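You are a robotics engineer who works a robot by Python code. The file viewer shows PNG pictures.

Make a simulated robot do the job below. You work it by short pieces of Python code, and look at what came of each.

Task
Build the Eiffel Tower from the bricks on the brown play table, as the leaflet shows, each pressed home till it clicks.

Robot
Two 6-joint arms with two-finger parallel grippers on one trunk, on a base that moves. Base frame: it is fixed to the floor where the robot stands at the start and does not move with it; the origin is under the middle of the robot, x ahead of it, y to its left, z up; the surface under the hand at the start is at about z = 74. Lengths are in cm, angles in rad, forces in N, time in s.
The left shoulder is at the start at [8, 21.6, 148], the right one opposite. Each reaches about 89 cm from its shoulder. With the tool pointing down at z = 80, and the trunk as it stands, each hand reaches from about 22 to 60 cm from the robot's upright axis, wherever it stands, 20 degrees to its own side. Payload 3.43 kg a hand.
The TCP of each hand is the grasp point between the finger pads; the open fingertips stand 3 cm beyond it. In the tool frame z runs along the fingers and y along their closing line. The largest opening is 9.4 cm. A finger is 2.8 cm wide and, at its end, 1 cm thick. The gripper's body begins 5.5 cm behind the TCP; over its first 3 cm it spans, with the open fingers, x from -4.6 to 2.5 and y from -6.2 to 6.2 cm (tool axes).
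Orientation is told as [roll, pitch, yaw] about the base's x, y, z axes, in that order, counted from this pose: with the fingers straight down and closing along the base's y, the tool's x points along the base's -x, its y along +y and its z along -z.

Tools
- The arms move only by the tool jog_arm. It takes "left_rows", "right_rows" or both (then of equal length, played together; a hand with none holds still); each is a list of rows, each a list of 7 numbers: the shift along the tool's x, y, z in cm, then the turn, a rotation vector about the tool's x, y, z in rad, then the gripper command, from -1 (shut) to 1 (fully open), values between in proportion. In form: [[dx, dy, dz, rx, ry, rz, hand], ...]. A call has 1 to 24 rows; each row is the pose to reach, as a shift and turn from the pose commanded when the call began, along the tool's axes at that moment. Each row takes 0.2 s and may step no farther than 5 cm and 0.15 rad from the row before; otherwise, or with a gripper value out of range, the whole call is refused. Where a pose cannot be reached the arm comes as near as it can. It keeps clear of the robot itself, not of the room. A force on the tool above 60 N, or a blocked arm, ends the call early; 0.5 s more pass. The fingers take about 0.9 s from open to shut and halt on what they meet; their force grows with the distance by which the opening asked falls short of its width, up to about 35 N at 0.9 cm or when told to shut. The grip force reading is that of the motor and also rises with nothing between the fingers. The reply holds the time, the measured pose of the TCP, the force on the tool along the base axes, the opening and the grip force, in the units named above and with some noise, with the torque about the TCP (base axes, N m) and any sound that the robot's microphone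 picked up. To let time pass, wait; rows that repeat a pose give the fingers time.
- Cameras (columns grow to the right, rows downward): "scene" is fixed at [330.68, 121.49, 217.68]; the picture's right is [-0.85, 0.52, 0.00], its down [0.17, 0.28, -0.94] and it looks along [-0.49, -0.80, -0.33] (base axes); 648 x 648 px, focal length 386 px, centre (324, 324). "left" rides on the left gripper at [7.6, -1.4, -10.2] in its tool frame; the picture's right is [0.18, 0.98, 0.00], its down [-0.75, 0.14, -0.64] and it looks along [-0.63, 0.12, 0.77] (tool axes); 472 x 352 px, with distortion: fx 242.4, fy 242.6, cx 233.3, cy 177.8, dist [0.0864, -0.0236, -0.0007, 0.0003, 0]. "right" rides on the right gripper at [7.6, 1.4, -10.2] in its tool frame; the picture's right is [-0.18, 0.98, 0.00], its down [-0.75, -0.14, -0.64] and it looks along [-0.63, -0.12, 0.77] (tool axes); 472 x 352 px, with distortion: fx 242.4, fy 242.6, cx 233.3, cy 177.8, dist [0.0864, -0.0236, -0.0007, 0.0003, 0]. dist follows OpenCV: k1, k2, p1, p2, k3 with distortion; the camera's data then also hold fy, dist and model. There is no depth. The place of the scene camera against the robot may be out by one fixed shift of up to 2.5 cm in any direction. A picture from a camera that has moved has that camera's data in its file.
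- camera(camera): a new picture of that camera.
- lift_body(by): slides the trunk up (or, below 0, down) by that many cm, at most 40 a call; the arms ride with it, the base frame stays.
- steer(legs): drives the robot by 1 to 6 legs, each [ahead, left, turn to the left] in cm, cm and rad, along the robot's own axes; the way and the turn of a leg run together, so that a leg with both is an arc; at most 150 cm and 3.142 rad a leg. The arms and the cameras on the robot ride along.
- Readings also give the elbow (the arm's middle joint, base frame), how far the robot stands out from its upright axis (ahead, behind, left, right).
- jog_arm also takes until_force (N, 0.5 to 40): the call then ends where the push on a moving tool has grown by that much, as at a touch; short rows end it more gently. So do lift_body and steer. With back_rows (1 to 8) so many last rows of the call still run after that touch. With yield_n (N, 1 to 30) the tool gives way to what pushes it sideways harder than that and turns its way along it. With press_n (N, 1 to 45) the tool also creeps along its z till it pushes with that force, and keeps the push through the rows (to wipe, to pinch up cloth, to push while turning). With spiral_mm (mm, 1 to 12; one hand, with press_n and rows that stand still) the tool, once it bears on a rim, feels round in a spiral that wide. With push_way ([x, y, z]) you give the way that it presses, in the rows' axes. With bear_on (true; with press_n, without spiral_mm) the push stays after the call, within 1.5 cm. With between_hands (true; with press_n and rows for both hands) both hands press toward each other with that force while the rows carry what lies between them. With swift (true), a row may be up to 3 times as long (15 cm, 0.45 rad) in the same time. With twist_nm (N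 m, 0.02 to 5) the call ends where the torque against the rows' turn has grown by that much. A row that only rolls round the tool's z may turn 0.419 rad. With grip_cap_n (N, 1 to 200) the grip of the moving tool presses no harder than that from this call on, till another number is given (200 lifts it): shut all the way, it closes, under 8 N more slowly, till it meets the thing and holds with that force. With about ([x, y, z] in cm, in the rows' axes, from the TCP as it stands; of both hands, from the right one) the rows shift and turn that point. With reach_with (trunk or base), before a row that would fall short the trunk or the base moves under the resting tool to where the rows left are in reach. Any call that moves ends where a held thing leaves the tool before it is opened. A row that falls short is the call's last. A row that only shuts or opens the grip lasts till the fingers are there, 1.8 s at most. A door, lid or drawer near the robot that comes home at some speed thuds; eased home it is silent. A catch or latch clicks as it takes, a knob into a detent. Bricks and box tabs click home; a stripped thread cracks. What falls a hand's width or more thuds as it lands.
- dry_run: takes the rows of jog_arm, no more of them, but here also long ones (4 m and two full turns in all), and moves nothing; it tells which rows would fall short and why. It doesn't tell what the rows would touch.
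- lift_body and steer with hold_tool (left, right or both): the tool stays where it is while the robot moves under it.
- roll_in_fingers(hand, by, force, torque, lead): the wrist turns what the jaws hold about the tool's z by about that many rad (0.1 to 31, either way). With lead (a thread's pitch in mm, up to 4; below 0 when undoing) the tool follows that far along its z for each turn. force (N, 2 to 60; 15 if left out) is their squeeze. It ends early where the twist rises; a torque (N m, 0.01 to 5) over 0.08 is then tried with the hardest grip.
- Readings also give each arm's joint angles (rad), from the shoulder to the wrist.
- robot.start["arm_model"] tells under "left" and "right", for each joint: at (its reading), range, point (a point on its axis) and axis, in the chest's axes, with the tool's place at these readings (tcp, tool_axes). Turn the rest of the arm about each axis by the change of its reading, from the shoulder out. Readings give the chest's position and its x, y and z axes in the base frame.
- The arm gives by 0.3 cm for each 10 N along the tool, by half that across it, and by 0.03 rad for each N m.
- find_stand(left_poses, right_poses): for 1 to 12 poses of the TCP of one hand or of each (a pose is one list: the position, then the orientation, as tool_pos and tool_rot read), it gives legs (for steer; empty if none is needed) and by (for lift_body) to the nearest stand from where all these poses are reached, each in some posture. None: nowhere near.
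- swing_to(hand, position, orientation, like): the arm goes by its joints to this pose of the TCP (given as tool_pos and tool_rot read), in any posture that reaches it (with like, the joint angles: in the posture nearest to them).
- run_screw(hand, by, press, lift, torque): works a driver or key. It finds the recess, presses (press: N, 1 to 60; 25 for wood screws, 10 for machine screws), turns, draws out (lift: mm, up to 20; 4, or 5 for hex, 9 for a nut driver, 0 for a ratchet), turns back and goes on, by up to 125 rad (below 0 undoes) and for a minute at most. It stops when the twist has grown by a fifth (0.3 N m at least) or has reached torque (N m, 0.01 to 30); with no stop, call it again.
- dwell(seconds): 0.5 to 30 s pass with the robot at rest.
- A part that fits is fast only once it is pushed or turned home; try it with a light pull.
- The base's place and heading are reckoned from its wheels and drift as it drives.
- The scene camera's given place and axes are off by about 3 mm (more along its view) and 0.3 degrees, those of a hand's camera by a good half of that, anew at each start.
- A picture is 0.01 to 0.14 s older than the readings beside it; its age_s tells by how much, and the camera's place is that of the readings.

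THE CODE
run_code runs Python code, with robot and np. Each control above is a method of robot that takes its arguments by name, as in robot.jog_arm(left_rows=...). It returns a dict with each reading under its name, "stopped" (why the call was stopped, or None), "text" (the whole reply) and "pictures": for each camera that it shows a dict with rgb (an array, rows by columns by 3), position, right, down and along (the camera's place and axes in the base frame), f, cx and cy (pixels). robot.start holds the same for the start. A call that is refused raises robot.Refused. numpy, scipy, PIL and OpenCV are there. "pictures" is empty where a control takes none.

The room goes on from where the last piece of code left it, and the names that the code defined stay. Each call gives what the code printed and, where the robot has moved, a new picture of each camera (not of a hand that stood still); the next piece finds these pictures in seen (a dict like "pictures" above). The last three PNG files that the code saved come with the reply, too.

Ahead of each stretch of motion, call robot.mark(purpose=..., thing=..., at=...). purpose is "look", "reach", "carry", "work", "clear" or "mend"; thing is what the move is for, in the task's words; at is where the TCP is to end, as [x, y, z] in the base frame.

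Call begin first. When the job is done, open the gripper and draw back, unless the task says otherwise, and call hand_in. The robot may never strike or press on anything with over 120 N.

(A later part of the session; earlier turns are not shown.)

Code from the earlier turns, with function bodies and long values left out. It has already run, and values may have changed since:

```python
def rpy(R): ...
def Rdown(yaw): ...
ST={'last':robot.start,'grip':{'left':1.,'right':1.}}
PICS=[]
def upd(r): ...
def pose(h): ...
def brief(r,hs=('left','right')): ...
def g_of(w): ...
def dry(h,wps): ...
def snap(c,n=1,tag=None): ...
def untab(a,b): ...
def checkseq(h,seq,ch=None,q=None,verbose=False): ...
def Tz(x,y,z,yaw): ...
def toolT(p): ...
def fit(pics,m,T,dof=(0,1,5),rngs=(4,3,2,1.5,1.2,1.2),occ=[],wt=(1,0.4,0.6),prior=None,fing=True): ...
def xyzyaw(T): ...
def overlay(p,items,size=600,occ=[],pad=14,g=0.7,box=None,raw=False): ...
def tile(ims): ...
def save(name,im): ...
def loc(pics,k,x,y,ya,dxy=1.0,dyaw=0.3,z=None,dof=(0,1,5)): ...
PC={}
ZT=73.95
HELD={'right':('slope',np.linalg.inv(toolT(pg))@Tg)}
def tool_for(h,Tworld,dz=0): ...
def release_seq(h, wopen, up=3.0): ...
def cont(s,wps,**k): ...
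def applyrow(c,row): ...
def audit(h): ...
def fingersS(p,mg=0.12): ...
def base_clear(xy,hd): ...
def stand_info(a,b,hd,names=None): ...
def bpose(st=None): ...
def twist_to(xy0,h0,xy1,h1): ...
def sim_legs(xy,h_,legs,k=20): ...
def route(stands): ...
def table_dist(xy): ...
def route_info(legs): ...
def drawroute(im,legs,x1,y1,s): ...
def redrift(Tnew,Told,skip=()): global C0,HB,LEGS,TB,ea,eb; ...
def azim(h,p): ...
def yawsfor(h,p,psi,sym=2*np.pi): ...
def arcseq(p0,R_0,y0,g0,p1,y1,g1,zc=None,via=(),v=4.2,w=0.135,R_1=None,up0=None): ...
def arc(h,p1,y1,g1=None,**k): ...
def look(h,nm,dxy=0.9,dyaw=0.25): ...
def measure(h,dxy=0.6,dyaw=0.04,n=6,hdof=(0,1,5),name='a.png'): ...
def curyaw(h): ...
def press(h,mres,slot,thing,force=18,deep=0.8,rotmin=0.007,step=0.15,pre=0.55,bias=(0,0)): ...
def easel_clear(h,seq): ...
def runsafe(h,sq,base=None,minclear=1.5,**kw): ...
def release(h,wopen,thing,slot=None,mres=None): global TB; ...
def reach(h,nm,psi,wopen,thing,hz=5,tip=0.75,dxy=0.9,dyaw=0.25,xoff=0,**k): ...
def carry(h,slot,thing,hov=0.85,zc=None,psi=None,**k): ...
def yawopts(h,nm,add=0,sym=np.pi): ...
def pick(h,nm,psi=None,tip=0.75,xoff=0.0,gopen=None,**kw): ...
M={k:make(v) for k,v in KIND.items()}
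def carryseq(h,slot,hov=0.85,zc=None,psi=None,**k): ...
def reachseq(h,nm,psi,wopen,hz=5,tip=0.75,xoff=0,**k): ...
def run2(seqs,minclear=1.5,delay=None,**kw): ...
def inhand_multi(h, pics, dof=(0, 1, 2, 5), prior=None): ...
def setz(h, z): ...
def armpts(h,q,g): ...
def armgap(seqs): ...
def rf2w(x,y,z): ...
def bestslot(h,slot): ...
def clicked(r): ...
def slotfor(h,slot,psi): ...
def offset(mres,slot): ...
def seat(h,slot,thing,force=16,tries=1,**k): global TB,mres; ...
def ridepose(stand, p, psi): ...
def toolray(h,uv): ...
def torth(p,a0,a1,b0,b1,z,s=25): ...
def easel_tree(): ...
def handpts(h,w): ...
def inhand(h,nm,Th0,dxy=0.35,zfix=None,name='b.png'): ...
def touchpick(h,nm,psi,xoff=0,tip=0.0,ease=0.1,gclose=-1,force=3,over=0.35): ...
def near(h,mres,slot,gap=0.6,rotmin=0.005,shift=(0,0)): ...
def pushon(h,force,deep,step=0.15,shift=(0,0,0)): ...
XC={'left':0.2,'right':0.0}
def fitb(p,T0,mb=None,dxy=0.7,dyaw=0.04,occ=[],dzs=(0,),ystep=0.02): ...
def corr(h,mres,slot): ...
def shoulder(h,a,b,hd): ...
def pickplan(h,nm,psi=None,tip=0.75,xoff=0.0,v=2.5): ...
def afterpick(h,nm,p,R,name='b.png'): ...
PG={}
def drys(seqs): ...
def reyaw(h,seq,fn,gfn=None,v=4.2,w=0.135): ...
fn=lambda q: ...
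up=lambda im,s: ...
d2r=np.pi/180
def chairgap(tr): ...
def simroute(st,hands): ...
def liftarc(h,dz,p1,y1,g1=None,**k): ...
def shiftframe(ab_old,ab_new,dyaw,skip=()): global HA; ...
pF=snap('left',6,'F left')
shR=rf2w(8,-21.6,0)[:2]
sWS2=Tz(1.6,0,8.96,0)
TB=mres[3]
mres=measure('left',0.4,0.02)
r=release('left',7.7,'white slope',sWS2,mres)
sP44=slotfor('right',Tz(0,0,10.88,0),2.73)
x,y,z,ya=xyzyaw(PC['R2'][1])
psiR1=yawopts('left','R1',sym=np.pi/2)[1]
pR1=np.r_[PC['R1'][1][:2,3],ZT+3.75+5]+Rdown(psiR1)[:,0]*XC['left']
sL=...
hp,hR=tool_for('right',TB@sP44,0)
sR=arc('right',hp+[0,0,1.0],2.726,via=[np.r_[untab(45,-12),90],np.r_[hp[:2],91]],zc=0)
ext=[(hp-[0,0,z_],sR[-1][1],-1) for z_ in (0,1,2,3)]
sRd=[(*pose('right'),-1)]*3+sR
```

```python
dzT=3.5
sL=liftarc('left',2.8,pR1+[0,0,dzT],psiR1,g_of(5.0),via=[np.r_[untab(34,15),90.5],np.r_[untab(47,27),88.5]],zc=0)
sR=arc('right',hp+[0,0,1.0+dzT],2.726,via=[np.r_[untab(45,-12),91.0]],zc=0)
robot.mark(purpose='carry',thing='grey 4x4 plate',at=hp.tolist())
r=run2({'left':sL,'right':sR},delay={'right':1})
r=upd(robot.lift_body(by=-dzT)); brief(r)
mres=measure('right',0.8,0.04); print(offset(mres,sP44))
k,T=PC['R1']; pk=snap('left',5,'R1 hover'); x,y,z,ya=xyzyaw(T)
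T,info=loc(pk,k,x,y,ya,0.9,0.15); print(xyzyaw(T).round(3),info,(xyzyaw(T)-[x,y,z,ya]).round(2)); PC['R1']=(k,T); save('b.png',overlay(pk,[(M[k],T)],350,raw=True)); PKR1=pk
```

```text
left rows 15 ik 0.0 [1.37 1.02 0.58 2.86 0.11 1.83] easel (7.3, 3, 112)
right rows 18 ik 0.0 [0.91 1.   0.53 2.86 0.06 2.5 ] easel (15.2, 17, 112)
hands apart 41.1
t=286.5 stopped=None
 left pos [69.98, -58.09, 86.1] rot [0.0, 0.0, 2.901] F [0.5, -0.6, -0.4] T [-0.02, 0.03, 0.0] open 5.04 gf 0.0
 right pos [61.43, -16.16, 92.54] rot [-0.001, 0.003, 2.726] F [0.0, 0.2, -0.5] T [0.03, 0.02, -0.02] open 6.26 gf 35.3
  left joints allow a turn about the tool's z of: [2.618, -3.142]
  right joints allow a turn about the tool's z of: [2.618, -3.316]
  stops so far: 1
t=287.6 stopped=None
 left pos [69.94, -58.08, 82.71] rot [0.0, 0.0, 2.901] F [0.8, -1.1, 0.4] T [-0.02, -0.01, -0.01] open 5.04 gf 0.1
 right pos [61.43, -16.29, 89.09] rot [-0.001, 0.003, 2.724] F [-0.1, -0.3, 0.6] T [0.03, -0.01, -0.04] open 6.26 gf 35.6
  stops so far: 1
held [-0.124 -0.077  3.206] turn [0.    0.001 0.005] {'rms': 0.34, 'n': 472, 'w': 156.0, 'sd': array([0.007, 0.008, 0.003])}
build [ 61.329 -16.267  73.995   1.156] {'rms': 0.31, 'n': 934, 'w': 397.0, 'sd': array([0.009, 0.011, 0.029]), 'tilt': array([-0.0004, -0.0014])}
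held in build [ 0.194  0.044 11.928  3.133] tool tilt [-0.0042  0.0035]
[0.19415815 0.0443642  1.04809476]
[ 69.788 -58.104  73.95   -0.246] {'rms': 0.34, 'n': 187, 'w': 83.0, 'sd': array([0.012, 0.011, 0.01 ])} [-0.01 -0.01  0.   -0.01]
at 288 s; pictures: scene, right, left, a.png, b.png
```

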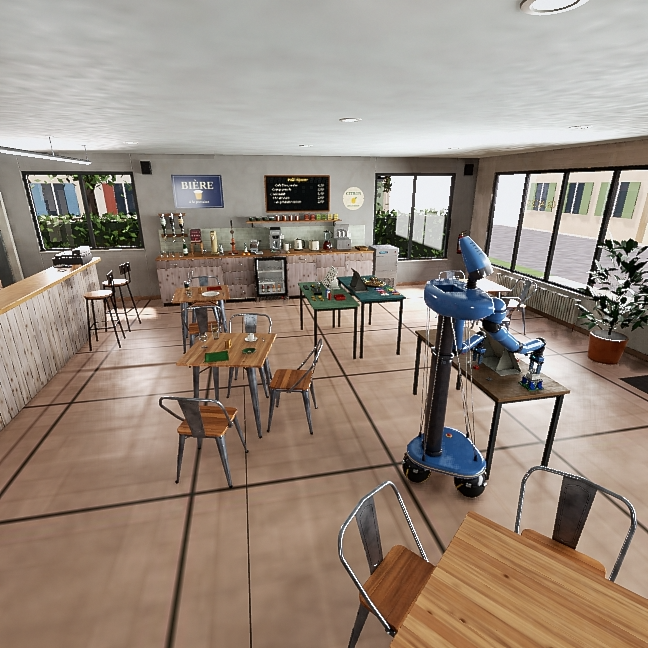

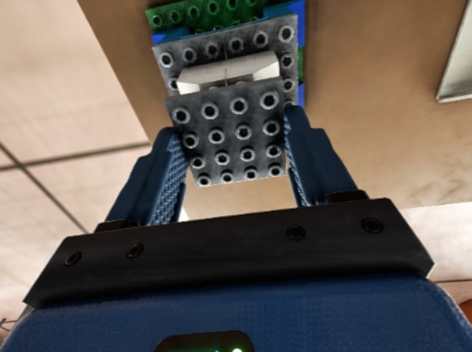

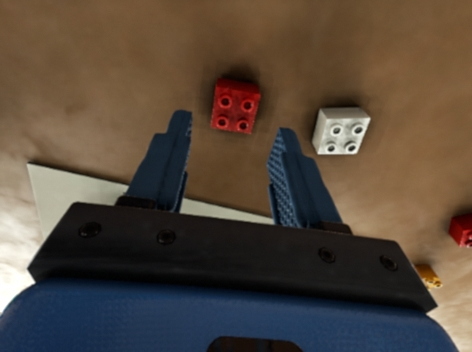

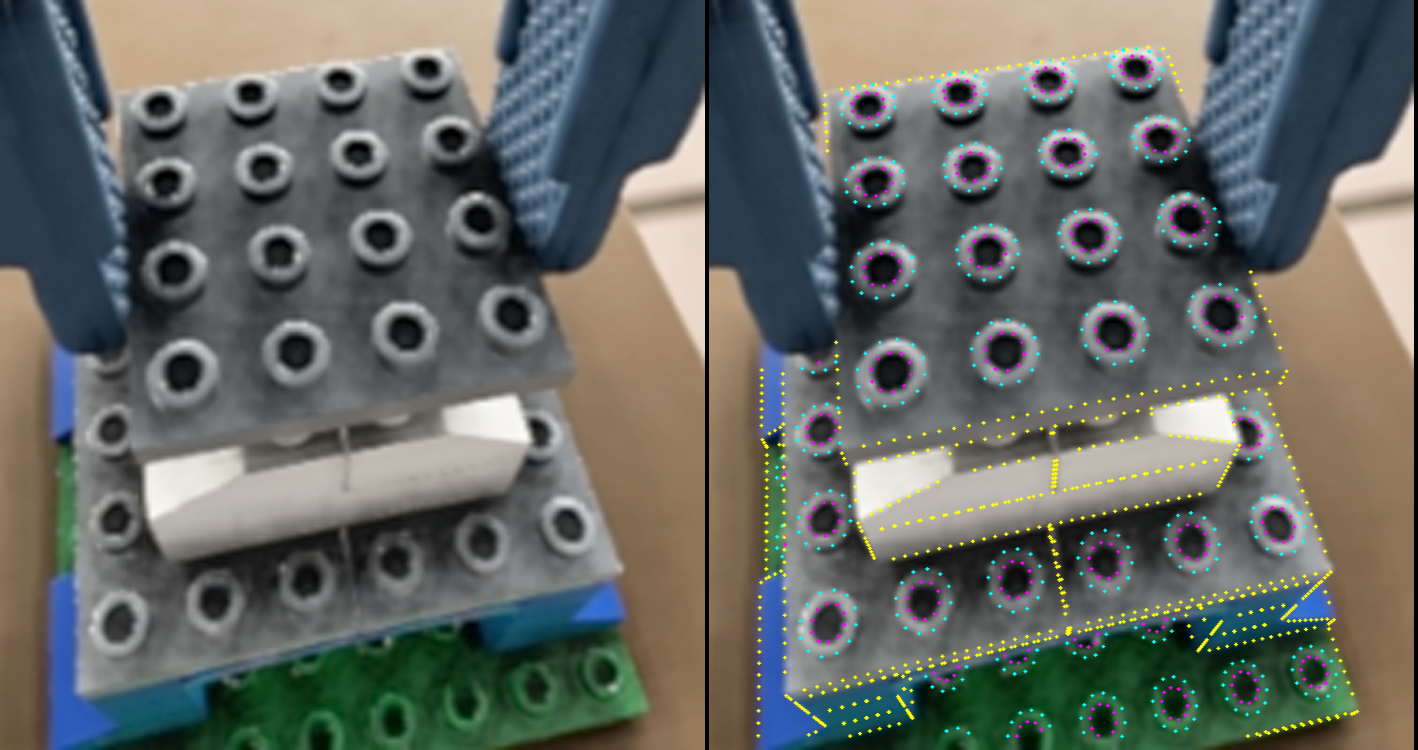

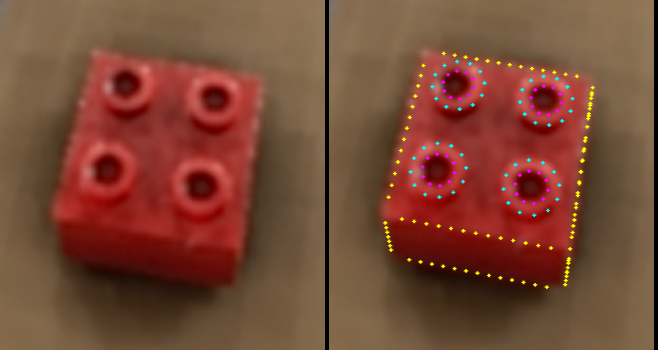

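```python
Th,_=inhand_multi('right',[mres[0]],(0,1,2,5)); Th6,_=inhand_multi('right',[mres[0]],(0,1,2,3,4,5))
HELD['right']=('p44',Th); setz('right',Th[2,3]+0.02); TB=mres[3]; mres=measure('right',0.3,0.02); print(offset(mres,sP44),xyzyaw(sP44))
robot.mark(purpose='carry',thing='grey 4x4 plate',at=(pose('right')[0]+corr('right',mres,sP44)[0]).tolist())
near('right',mres,sP44); TB=mres[3]; mres=measure('right',0.4,0.02); print(offset(mres,sP44))
```

```text
in hand [-0.143 -0.081  3.247] turn [0.    0.001 0.006] {'rms': 0.34, 'n': 471, 'w': 156.0, 'sd': array([0.015, 0.009, 0.027, 0.003])}
in hand [-0.155 -0.069  3.263] turn [-0.011 -0.004  0.001] {'rms': 0.34, 'n': 471, 'w': 157.0, 'sd': array([0.021, 0.012, 0.033, 0.009, 0.006, 0.004])}
held [-0.152 -0.083  3.267] turn [0.    0.001 0.006] {'rms': 0.35, 'n': 472, 'w': 154.0, 'sd': array([0.007, 0.008, 0.003])}
build [ 61.328 -16.267  73.993   1.156] {'rms': 0.31, 'n': 937, 'w': 398.0, 'sd': array([0.009, 0.011, 0.029]), 'tilt': array([-0.0005, -0.0013])}
held in build [ 0.201  0.071 11.869  3.132] tool tilt [-0.0042  0.0035]
[0.2005834  0.07123941 0.98941998] [ 0.          0.         10.88        3.14159265]
near [-0.013 -0.212 -0.989] [0.     0.     0.0093]
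t=288.4 stopped=None
 right pos [61.42, -16.4, 88.46] rot [-0.005, 0.005, 2.732] F [-0.7, -0.1, 0.8] T [0.01, 0.02, -0.02] open 6.26 gf 34.0
  right joints allow a turn about the tool's z of: [2.618, -3.316]
  stops so far: 1
held [-0.15  -0.08   3.267] turn [0.    0.001 0.005] {'rms': 0.36, 'n': 471, 'w': 151.0, 'sd': array([0.007, 0.008, 0.003])}
build [ 61.254 -16.22   74.004   1.156] {'rms': 0.3, 'n': 934, 'w': 413.0, 'sd': array([0.008, 0.011, 0.028]), 'tilt': array([-0.0029, -0.0014])}
held in build [ 0.051  0.047 11.345  3.141] tool tilt [-0.0035  0.004 ]
[0.05090961 0.04697021 0.46453707]
at 288 s; pictures: scene, right, a.png
```

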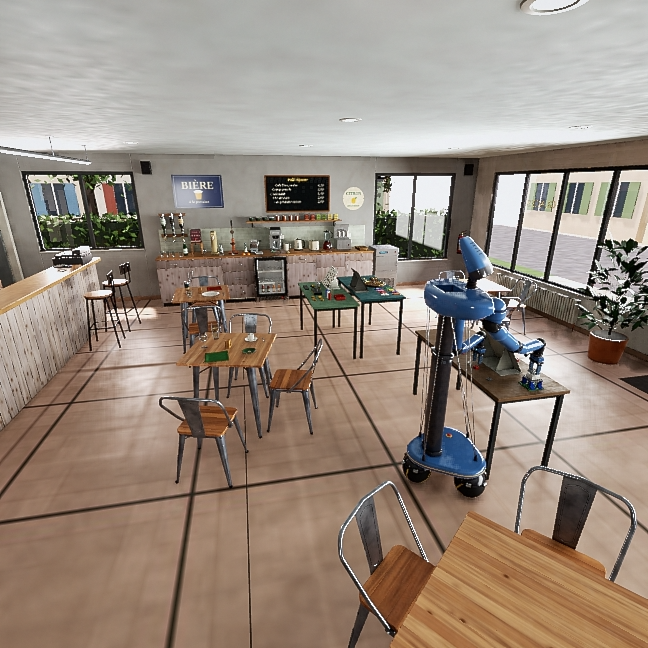

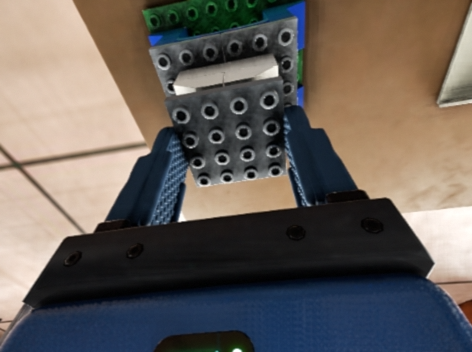

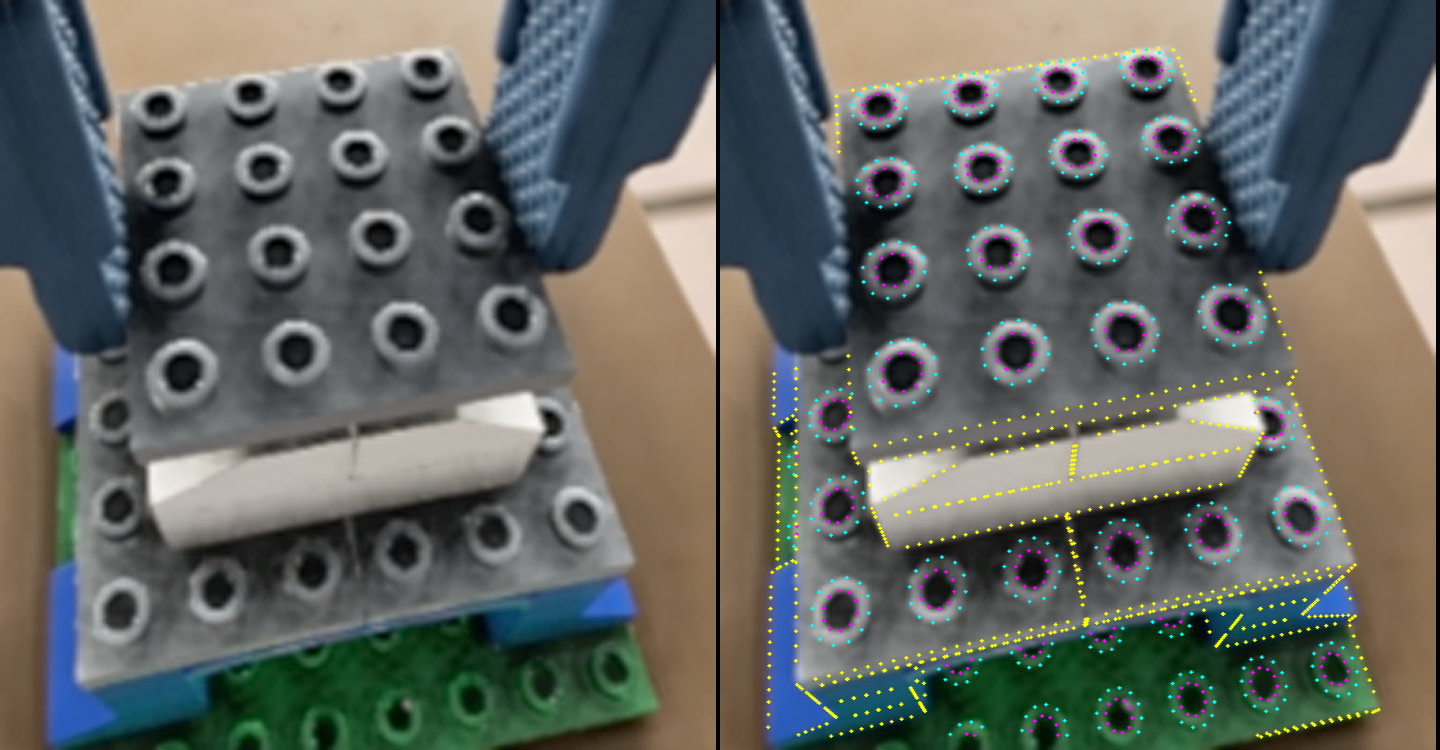

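```python
r=press('right',mres,sP44,'grey 4x4 plate',force=38,deep=1.7); TB=mres[3]; mres=measure('right',0.4,0.02,hdof=(0,1,2,5)); print('OFFSET',offset(mres,sP44).round(3),clicked(r))
```

```text
shift [ 0.023 -0.067 -0.464] turn [0. 0. 0.]
t=292.1 stopped=None
 right pos [61.34, -16.49, 87.93] rot [-0.005, -0.004, 2.731] F [5.6, 2.5, 28.4] T [0.04, -0.29, 0.04] open 6.26 gf 35.1
  right joints allow a turn about the tool's z of: [2.618, -3.316]
  heard: click
  stops so far: 1
seat [ 61.44 -16.47  88.  ]
held [-0.146 -0.081  3.253] turn [0.    0.001 0.005] {'rms': 0.33, 'n': 471, 'w': 163.0, 'sd': array([0.012, 0.011, 0.027, 0.003])}
build [ 61.229 -16.576  73.849   1.157] {'rms': 0.3, 'n': 930, 'w': 412.0, 'sd': array([0.008, 0.011, 0.027]), 'tilt': array([-0.002 , -0.0023])}
held in build [8.0000e-03 2.8000e-02 1.0843e+01 3.1410e+00] tool tilt [-0.0053 -0.0008]
OFFSET [ 0.008  0.028 -0.037] True
at 292 s; pictures: scene, right, left, a.png
```

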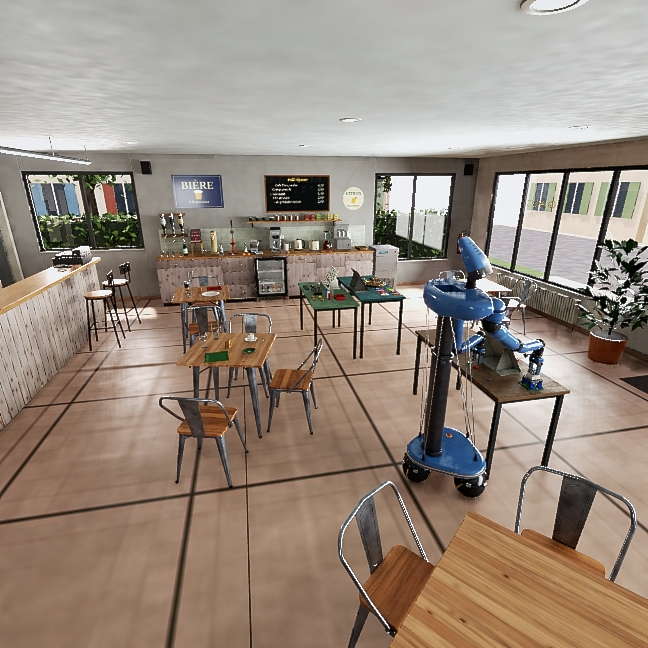

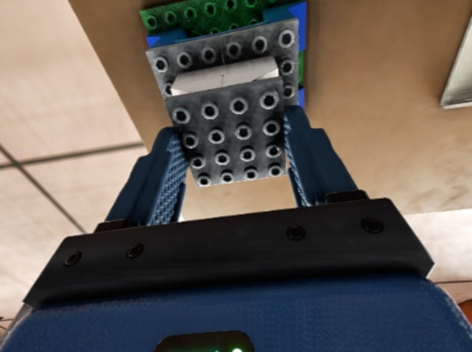

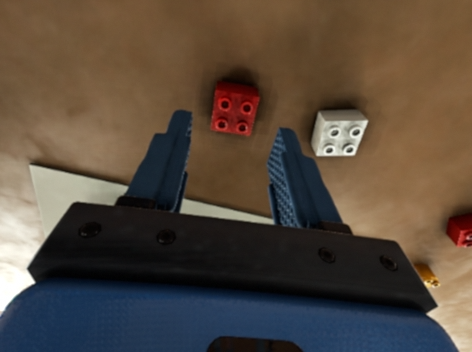

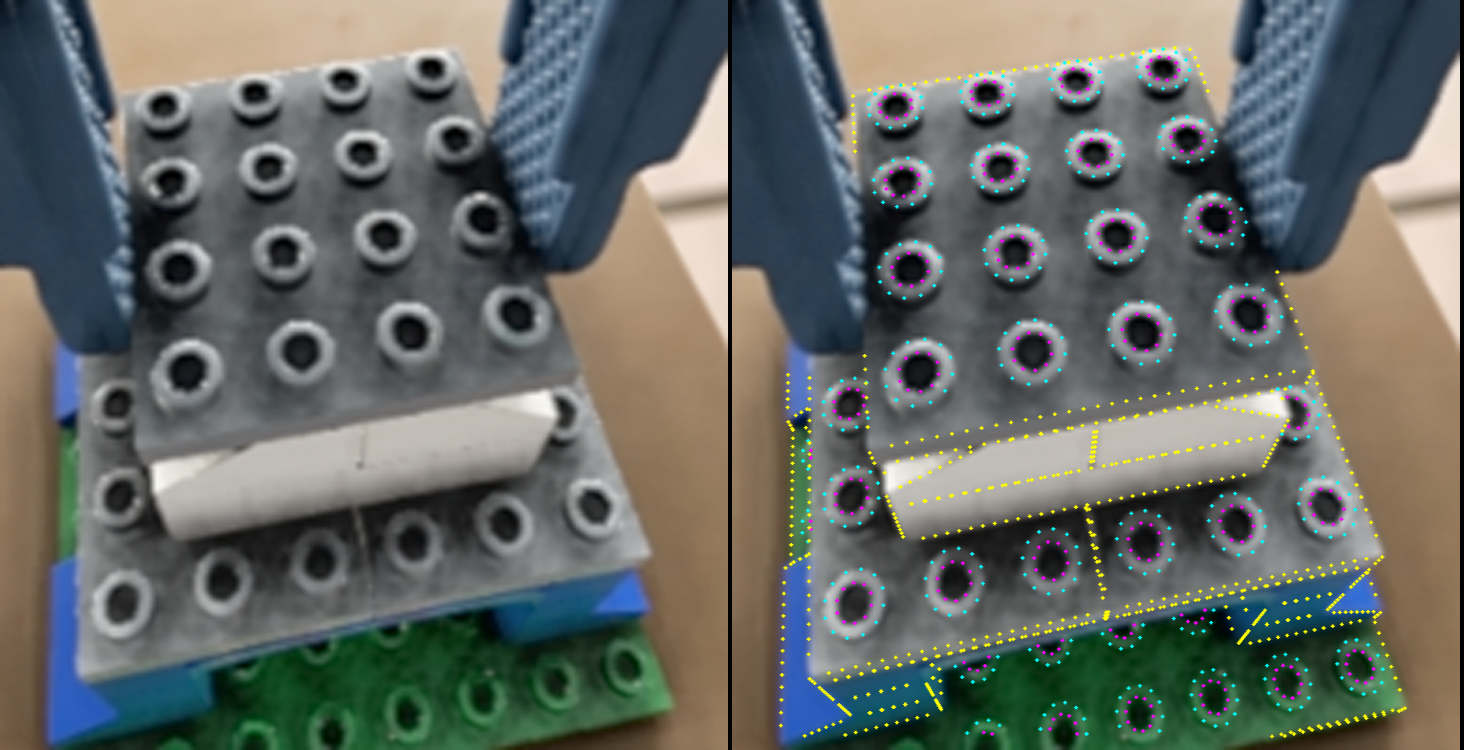

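```python
r=release('right',7.7,'grey 4x4 plate',sP44,mres)
def basecam(h,p=None):
    p=p or snap(h,6,'pose'); Tt=toolT(p); return {h:(Tt[:3,3],pose(h)[1])}
robot.mark(purpose='reach',thing='red 2x2 brick',at=np.r_[PC['R1'][1][:2,3],ZT+3.8].tolist())
PG['left']=pick('left','R1',tip=0.8,xoff=XC['left'],base=basecam('left'))
import re
xy,hd=bpose(); zc_=ST['last']['chest position'][2]
for dz in (52,58,64,68):
    row=[]
    for az in (20,0,-20,-40,-60,-80):
        a_=hd+az*d2r; u=np.array([np.cos(a_),np.sin(a_)]); rs=list(range(40,13,-2))
        wps=[(np.r_[shR+50*np.array([np.cos(hd),np.sin(hd)]),92],Rdown(hd),0)]+[(np.r_[shR+r_*u,zc_-dz],Rdown(a_),0) for r_ in rs]
        t=dry('right',wps); m=re.search(r'row (\d+)',t)
        row.append((az,14 if 'every row' in t else (rs[int(m.group(1))-3] if int(m.group(1))>2 else None)))
    print(dz,row)
```

```text
t=293.1 stopped=None
 right pos [61.4, -16.64, 87.64] rot [0.0, -0.002, 2.734] F [0.0, -0.2, 0.3] T [0.02, 0.03, 0.01] open 7.67 gf 0.1
  right joints allow a turn about the tool's z of: [2.618, -3.316]
  stops so far: 1
t=295.2 stopped=None
 left pos [69.93, -58.16, 77.44] rot [0.002, 0.001, 2.9] F [-0.4, -0.2, 0.4] T [0.02, -0.01, -0.03] open 3.03 gf 35.2
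  left_mean force: [-0.07, -0.29, 0.39]
  right_mean force: [0.1, -0.01, -0.15]
  left joints allow a turn about the tool's z of: [2.618, -3.142]
  stops so far: 1
in hand [-0.094  0.038  3.637] turn [-0.001 -0.003  0.002] {'rms': 0.28, 'n': 131, 'w': 48.0, 'sd': array([0.011, 0.015, 0.011])} 
 z free [1.000e-03 1.800e-02 3.475e+00] {'rms': 0.25, 'n': 141, 'w': 60.0, 'sd': array([0.041, 0.013, 0.068, 0.01 ])}
52 [(20, 14), (0, 14), (-20, 20), (-40, 26), (-60, 28), (-80, 26)]
58 [(20, 14), (0, 14), (-20, 20), (-40, 26), (-60, 28), (-80, 28)]
64 [(20, 14), (0, 14), (-20, 20), (-40, 26), (-60, 28), (-80, 26)]
68 [(20, 14), (0, 14), (-20, 18), (-40, 24), (-60, 26), (-80, 26)]
at 295 s; pictures: scene, right, left, b.png
```

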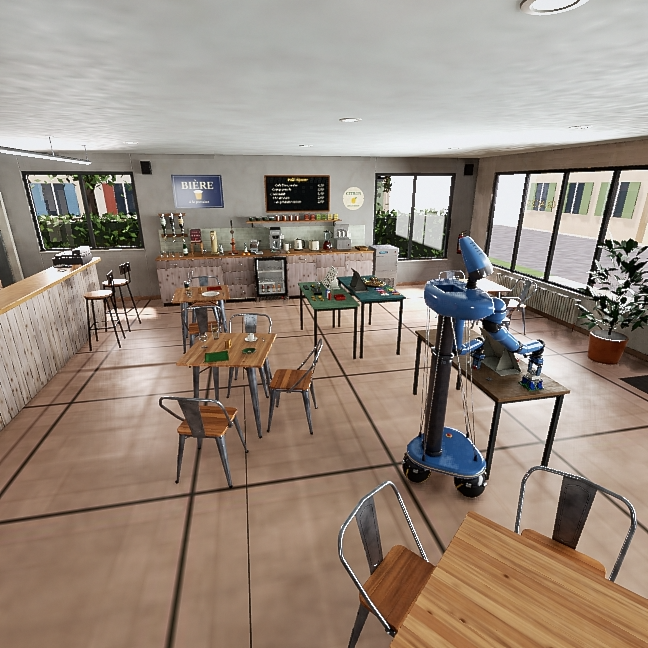

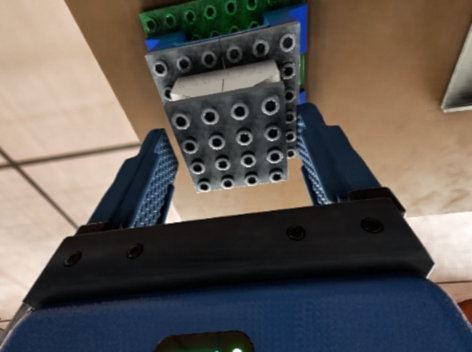

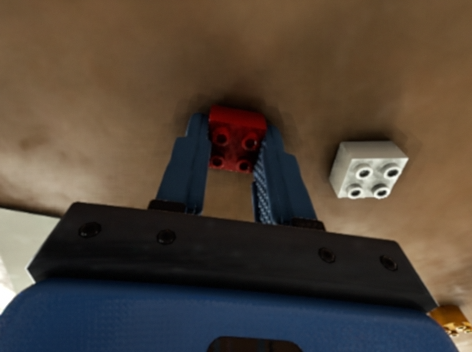

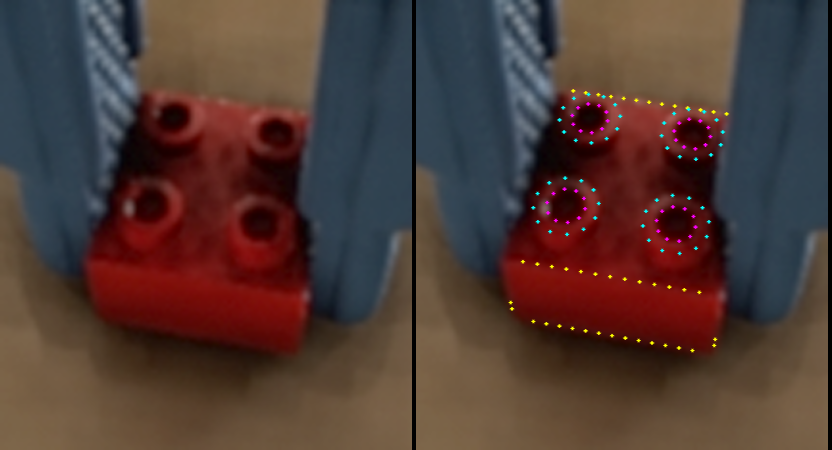

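```python
setz('left',3.58)
sR1=slotfor('left',Tz(0,0,11.52,0),2.73); hp,hR=tool_for('left',TB@sR1,0.95); y1=yawsfor('left',hp,rpy(hR)[2])[0]; print(hp,y1)
via=[np.r_[pose('left')[0][:2],83],np.r_[untab(46.5,29),86.3],np.r_[untab(35,17),90.8],np.r_[hp[:2],91.3]]
sL=arc('left',hp,y1,via=via,zc=0)
pRr=rf2w(27,-47.5,86); 
sR=liftarc('right',2.6,pRr,bpose()[1]-0.95,g_of(5.0),via=[np.r_[untab(36,-5),90.3]],zc=0)
print(len(sL),len(sR),drys({'left':sL,'right':sR}),armgap({'left':sL,'right':sR}))
robot.mark(purpose='carry',thing='red 2x2 brick',at=(hp-[0,0,0.95]).tolist())
r=run2({'left':sL,'right':sR},minclear=3.5)
mres=measure('left',0.7,0.04); print(offset(mres,sR1))
Th,_=inhand_multi('left',[PG['left'],mres[0]],(0,1,2,5))
```

```text
[ 61.29591268 -16.57103644  90.        ] 2.727818826275342
14 18 every row is in reach (20.5, 8, (np.int64(112), np.int64(112)))
left rows 14 ik 0.0 [1.37 1.03 0.56 2.86 0.04 2.62] easel (5.3, 7, 19)
right rows 18 ik 0.0 [0.92 1.05 0.51 2.86 0.02 2.56] easel (13.3, 0, 111)
hands apart 32.8
t=299.5 stopped=None
 left pos [61.14, -16.68, 90.33] rot [-0.002, 0.0, 2.726] F [0.6, 0.0, 0.1] T [0.01, 0.0, -0.02] open 3.03 gf 35.0
 right pos [117.27, 12.73, 86.24] rot [-0.002, -0.003, 1.713] F [0.2, 0.6, -1.1] T [0.01, -0.01, 0.02] open 5.07 gf 0.1
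  left joints allow a turn about the tool's z of: [3.316, -2.618]
  right joints allow a turn about the tool's z of: [2.967, -2.967]
  stops so far: 1
held [-0.06   0.009  3.58 ] turn [-0.001 -0.003 -0.009] {'rms': 0.43, 'n': 141, 'w': 42.0, 'sd': array([0.013, 0.016, 0.011])}
build [ 61.117 -16.241  74.047   1.161] {'rms': 0.35, 'n': 1169, 'w': 442.0, 'sd': array([0.01 , 0.01 , 0.028]), 'tilt': array([ 0.002 , -0.0011])}
held in build [-0.202 -0.249 12.756 -1.569] tool tilt [-0.0038  0.0003]
[-0.20233758 -0.2487626   1.23585048]
in hand [0.033 0.007 3.412] turn [-0.001 -0.003 -0.002] {'rms': 0.29, 'n': 282, 'w': 110.0, 'sd': array([0.029, 0.012, 0.051, 0.007])}
at 299 s; pictures: scene, right, left, a.png
```

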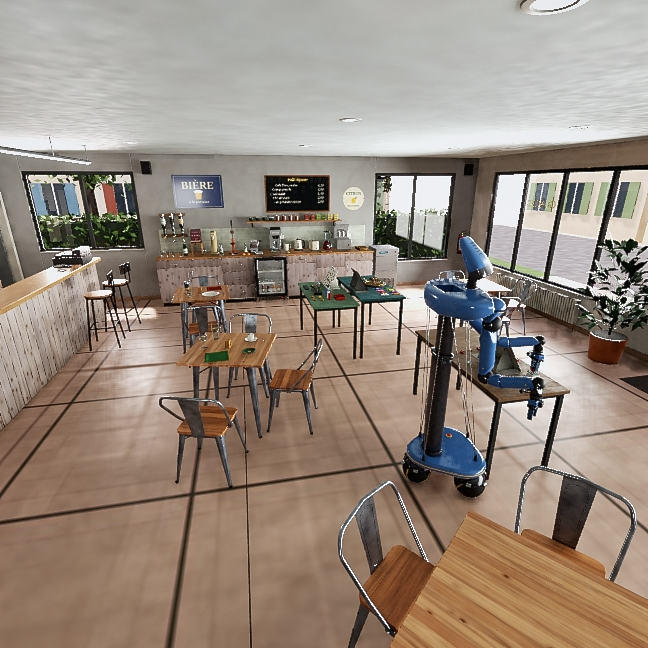

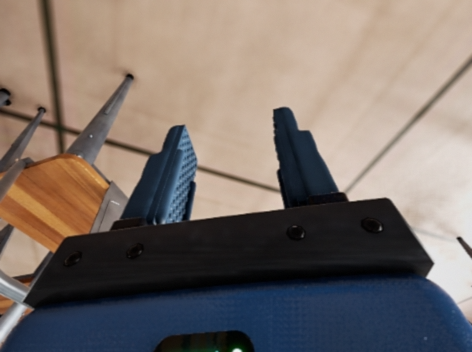

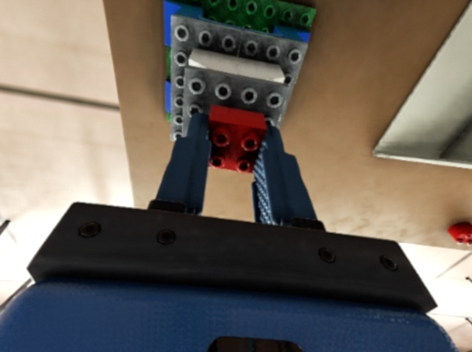

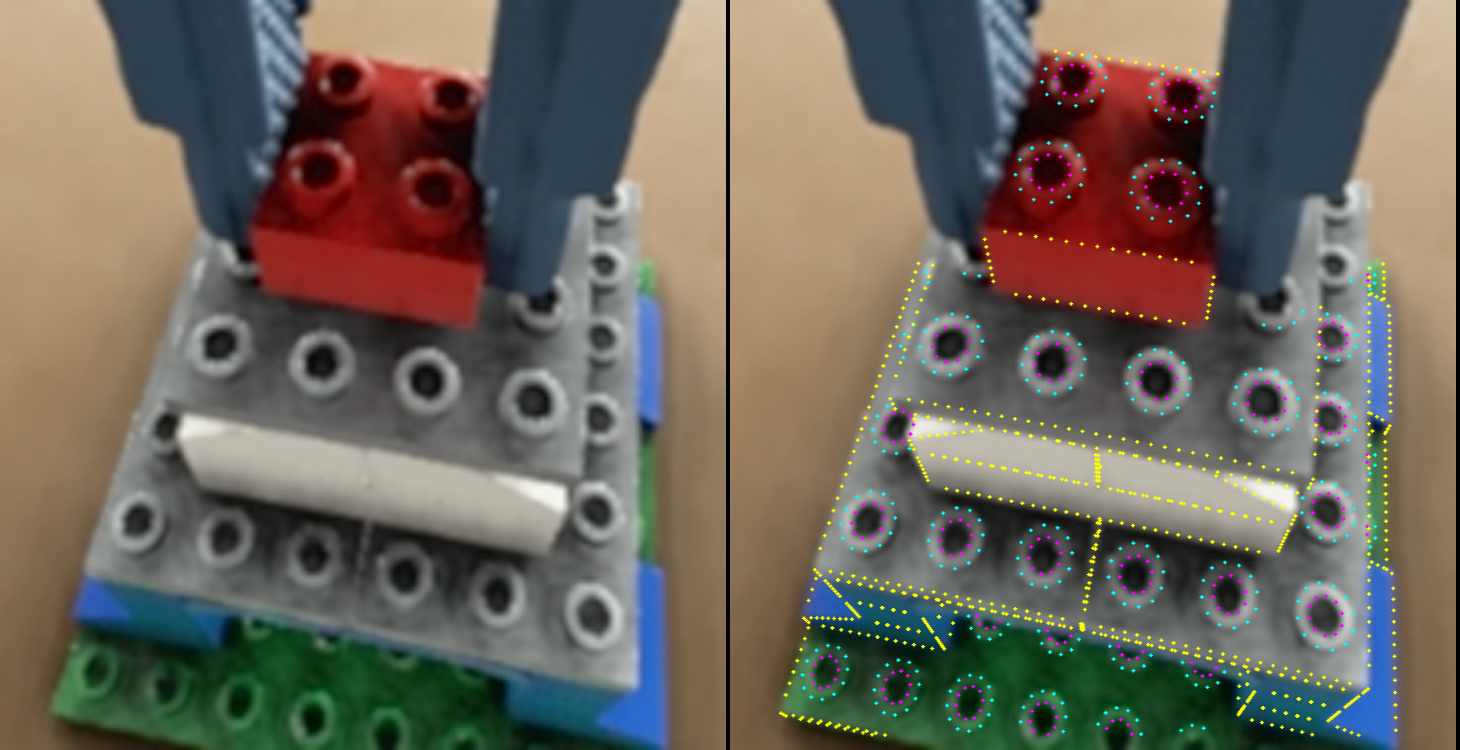

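```python
k,T=PC['R1']
for p in (PKR1,pF,PICS[31]):
    T0,_=loc(p,k,*xyzyaw(T)[[0,1,3]],2.0 if p is PICS[31] else 0.4,0.05)
    T2,i2=fit(p,M[k],T0,dof=(0,1,2,5),rngs=(2,1.5,1.2,1.2)); print(p['tag'],xyzyaw(T0).round(3),xyzyaw(T2).round(3),i2, np.linalg.norm(p['position']-T0[:3,3]).round(1))
Tg,_=fit(PG['left'],M[k],Tz(*(toolT(PG['left'])@HELD['left'][1])[:2,3],ZT,xyzyaw(T)[3])); print('grip',xyzyaw(Tg).round(3),'along tool x',((Tg[:3,3]-T[:3,3])@toolT(PG['left'])[:3,0]).round(3))
Th_a=HELD['left'][1].copy(); ims=[]
for z in (3.41,3.64):
    setz('left',z); Tw,ih=fit(mres[0],M[k],mres[1]@HELD['left'][1],rngs=(2,1.5,1.2,1.2)); print(z,ih); ims.append(overlay(mres[0],[(M[k],Tw)],650,pad=8,g=0.55))
HELD['left']=(k,Th_a); save('a.png',tile(ims))
```

```text
R1 hover [ 69.787 -58.106  73.95   -0.248] [ 69.883 -58.12   74.194  -0.242] {'rms': 0.31, 'n': 187, 'w': 89.0, 'sd': array([0.041, 0.012, 0.099, 0.009])} 20.6
F left [ 69.802 -58.098  73.95   -0.238] [ 69.949 -57.999  74.349  -0.239] {'rms': 0.3, 'n': 187, 'w': 88.0, 'sd': array([0.067, 0.047, 0.172, 0.011])} 29.2
R1 hover [ 71.333 -56.842  73.95   -0.344] [ 71.146 -57.073  73.62   -0.348] {'rms': 0.42, 'n': 99, 'w': 26.0, 'sd': array([0.324, 0.343, 0.41 , 0.03 ])} 30.4
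grip [ 69.879 -58.085  73.95   -0.246] along tool x 0.084
3.41 {'rms': 0.32, 'n': 141, 'w': 53.0, 'sd': array([0.012, 0.014, 0.01 ])}
3.64 {'rms': 0.46, 'n': 131, 'w': 35.0, 'sd': array([0.014, 0.018, 0.013])}
at 299 s; pictures: a.png
```

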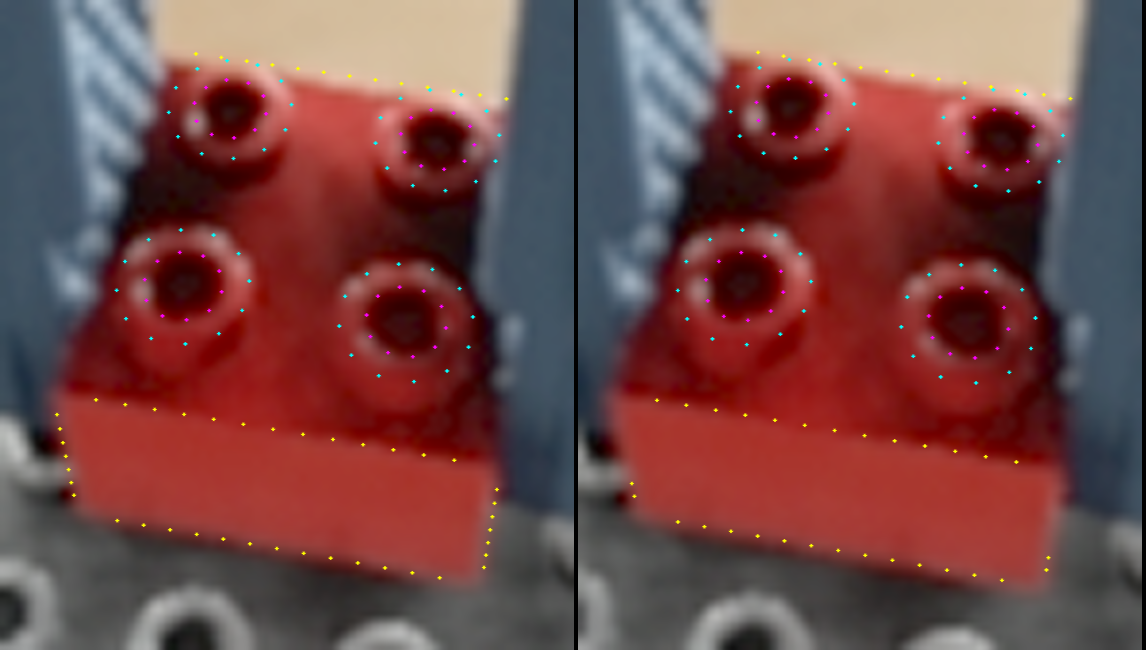

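```python
setz('left',3.60); TB=mres[3]; mres=measure('left',0.3,0.02)
near('left',mres,sR1,gap=0.62,rotmin=0.012); TB=mres[3]; mres=measure('left',0.4,0.02); print(offset(mres,sR1))
```

```text
held [-0.071  0.022  3.6  ] turn [-0.001 -0.003 -0.012] {'rms': 0.44, 'n': 141, 'w': 41.0, 'sd': array([0.013, 0.017, 0.012])}
build [ 61.119 -16.241  74.048   1.161] {'rms': 0.35, 'n': 1169, 'w': 442.0, 'sd': array([0.01 , 0.01 , 0.028]), 'tilt': array([ 0.002 , -0.0012])}
held in build [-0.215 -0.237 12.734 -1.566] tool tilt [-0.0038  0.0003]
near [-0.13   0.294 -1.214] [0. 0. 0.]
t=300.6 stopped=None
 left pos [61.13, -16.42, 89.67] rot [-0.002, 0.0, 2.726] F [-0.6, 0.3, 0.7] T [0.0, -0.01, 0.01] open 3.03 gf 34.6
  left joints allow a turn about the tool's z of: [3.316, -2.618]
  stops so far: 1
held [-0.07   0.015  3.6  ] turn [-0.001 -0.003 -0.008] {'rms': 0.46, 'n': 140, 'w': 39.0, 'sd': array([0.013, 0.017, 0.012])}
build [ 61.041 -16.314  74.088   1.163] {'rms': 0.34, 'n': 1138, 'w': 437.0, 'sd': array([0.01 , 0.01 , 0.026]), 'tilt': array([ 0.0029, -0.0011])}
held in build [ 5.1000e-02 -1.0000e-02  1.2079e+01 -1.5700e+00] tool tilt [-0.0036 -0.0003]
[ 0.05103363 -0.01015328  0.55941697]
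at 301 s; pictures: scene, left, a.png
```

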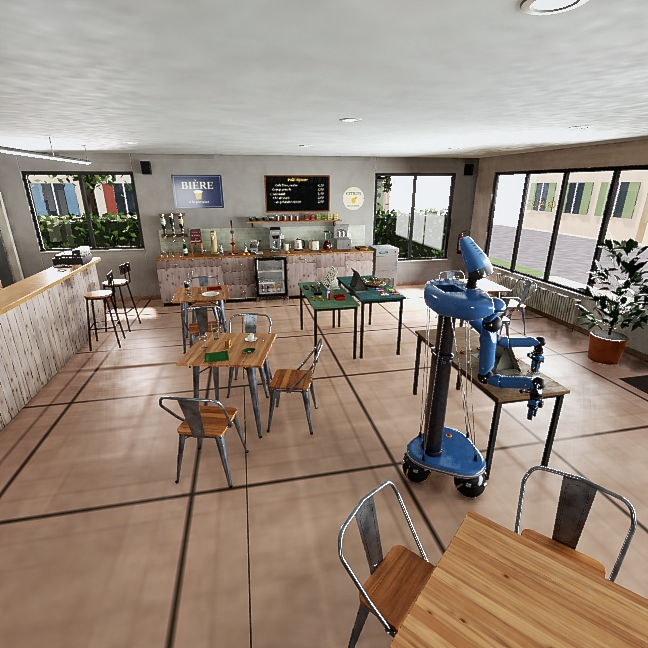

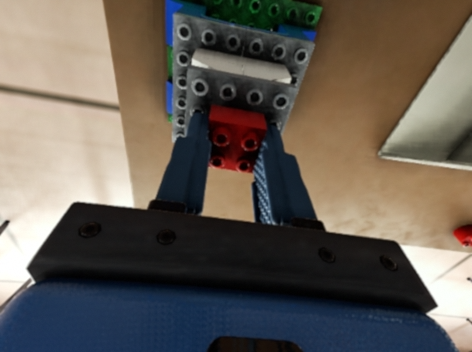

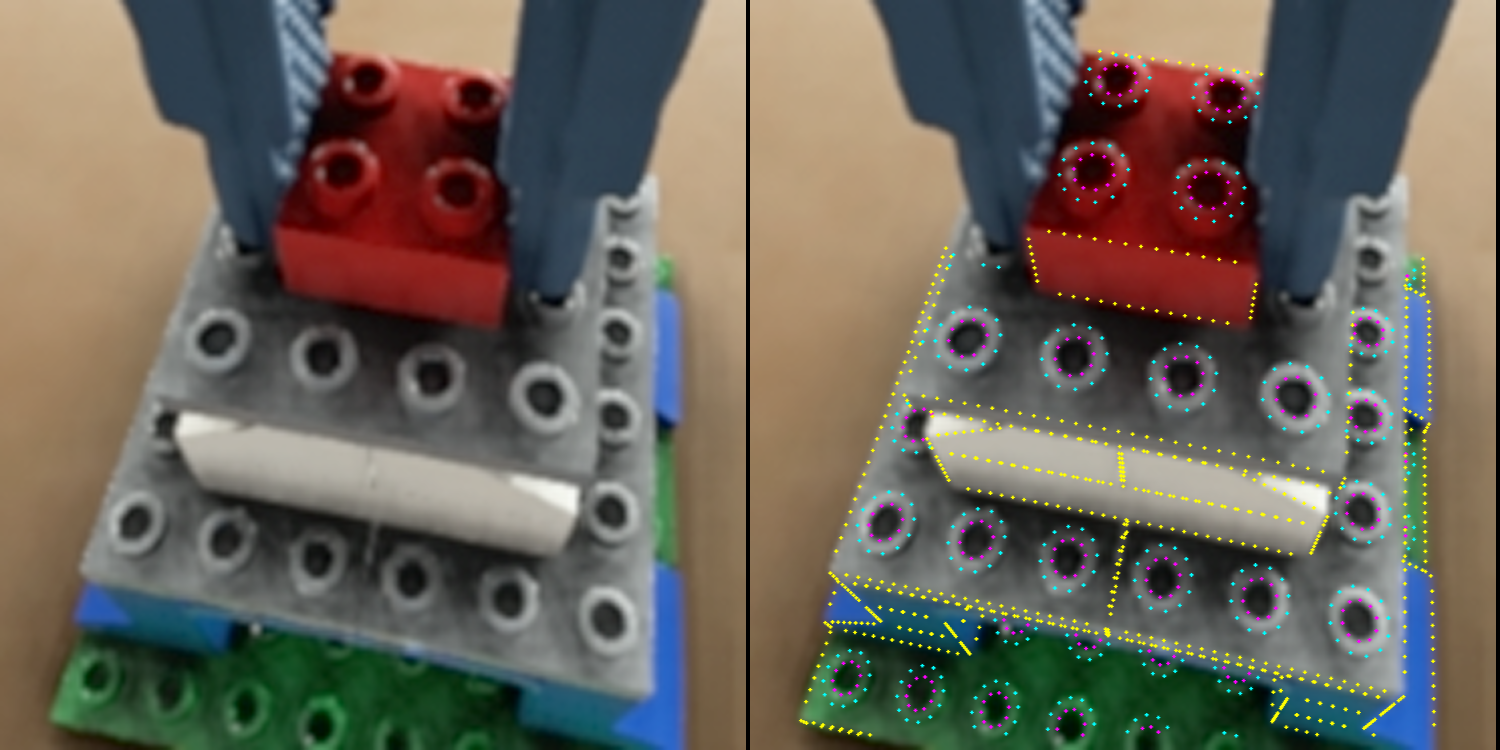

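```python
r=press('left',mres,sR1,'red 2x2 brick',force=20,deep=1.0,rotmin=0.012); TB=mres[3]; mres=measure('left',0.4,0.02); print('OFFSET',offset(mres,sR1).round(3),clicked(r))
```

```text
shift [-0.029 -0.041 -0.56 ] turn [0. 0. 0.]
t=303.5 stopped=stopped in row 12 (left hand): the force on the tool changed by as much as was asked; the commanded pose now lies on the row's line, as far along as the tool got
 left pos [61.07, -16.24, 89.43] rot [-0.001, 0.0, 2.726] F [-1.5, 1.3, 1.6] T [-0.04, 0.03, -0.01] open 3.03 gf 34.7
  left joints allow a turn about the tool's z of: [3.316, -2.618]
  stops so far: 1
  stopped in row 12 (left hand): the force on the tool changed by as much as was asked; the commanded pose now lies on the row's line, as far along as the tool got
seat [ 61.1  -16.46  89.11]
held [-0.069  0.038  3.6  ] turn [-0.001 -0.003 -0.01 ] {'rms': 0.42, 'n': 141, 'w': 43.0, 'sd': array([0.012, 0.016, 0.012])}
build [ 61.119 -16.294  73.985   1.164] {'rms': 0.33, 'n': 1118, 'w': 435.0, 'sd': array([0.01 , 0.01 , 0.025]), 'tilt': array([0.0035, 0.0003])}
held in build [ 0.098  0.101 11.847 -1.569] tool tilt [-0.0028 -0.0008]
OFFSET [0.098 0.101 0.327] False
at 304 s; pictures: scene, a.png
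```

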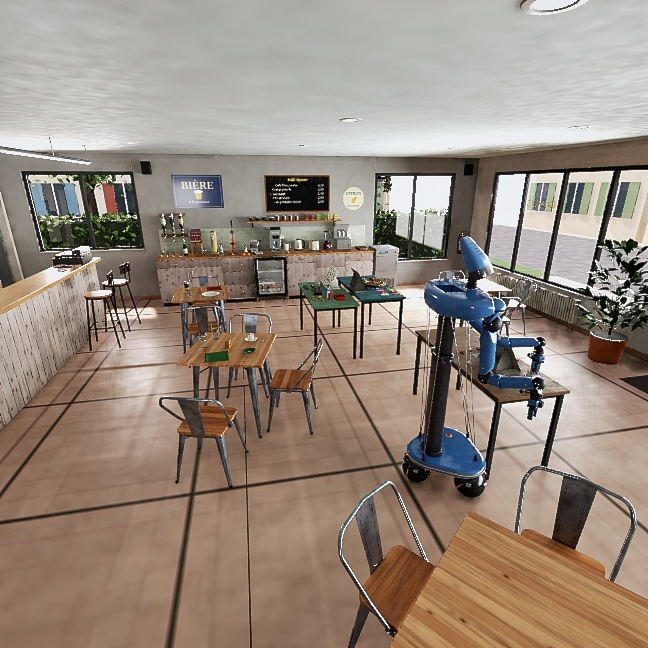

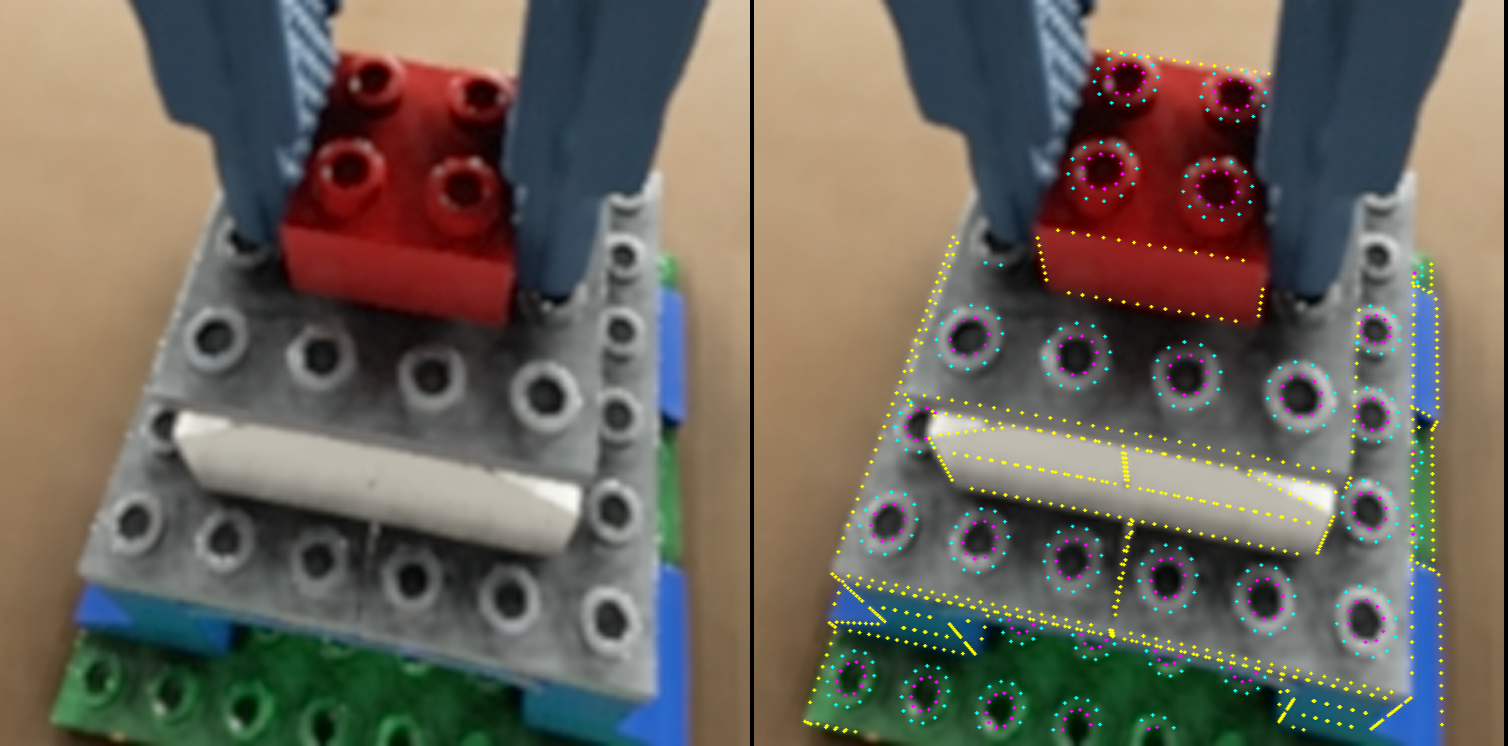

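```python
setz('left',3.535); TB=mres[3]; mres=measure('left',0.3,0.02); print(offset(mres,sR1))
r=press('left',mres,sR1,'red 2x2 brick',force=20,deep=1.0,rotmin=0.012); TB=mres[3]; mres=measure('left',0.4,0.02); print('OFFSET',offset(mres,sR1).round(3),clicked(r))
```

```text
held [-0.037  0.018  3.535] turn [-0.001 -0.003 -0.006] {'rms': 0.38, 'n': 141, 'w': 47.0, 'sd': array([0.012, 0.015, 0.011])}
build [ 61.12  -16.293  73.99    1.164] {'rms': 0.34, 'n': 1118, 'w': 434.0, 'sd': array([0.01 , 0.01 , 0.025]), 'tilt': array([0.0037, 0.0003])}
held in build [ 0.119  0.071 11.906 -1.573] tool tilt [-0.0028 -0.0008]
[0.11941342 0.07091075 0.38625737]
shift [ 0.018 -0.136 -0.387] turn [0. 0. 0.]
t=306.1 stopped=stopped in row 10 (left hand): the force on the tool changed by as much as was asked; the commanded pose now lies on the row's line, as far along as the tool got
 left pos [61.03, -16.24, 89.44] rot [-0.001, -0.01, 2.727] F [-1.2, -0.1, 3.0] T [-0.02, 0.02, -0.01] open 3.03 gf 35.0
  left joints allow a turn about the tool's z of: [3.316, -2.618]
  stops so far: 1
  stopped in row 10 (left hand): the force on the tool changed by as much as was asked; the commanded pose now lies on the row's line, as far along as the tool got
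seat [ 61.09 -16.38  89.04]
held [-0.035  0.018  3.535] turn [-0.001 -0.003 -0.009] {'rms': 0.39, 'n': 141, 'w': 45.0, 'sd': array([0.012, 0.016, 0.011])}
build [ 61.115 -16.242  73.911   1.163] {'rms': 0.33, 'n': 1116, 'w': 435.0, 'sd': array([0.01 , 0.01 , 0.025]), 'tilt': array([0.0028, 0.0002])}
held in build [ 0.097  0.049 11.933 -1.569] tool tilt [-0.0026 -0.0069]
OFFSET [0.097 0.049 0.413] False
at 306 s; pictures: scene, a.png
```

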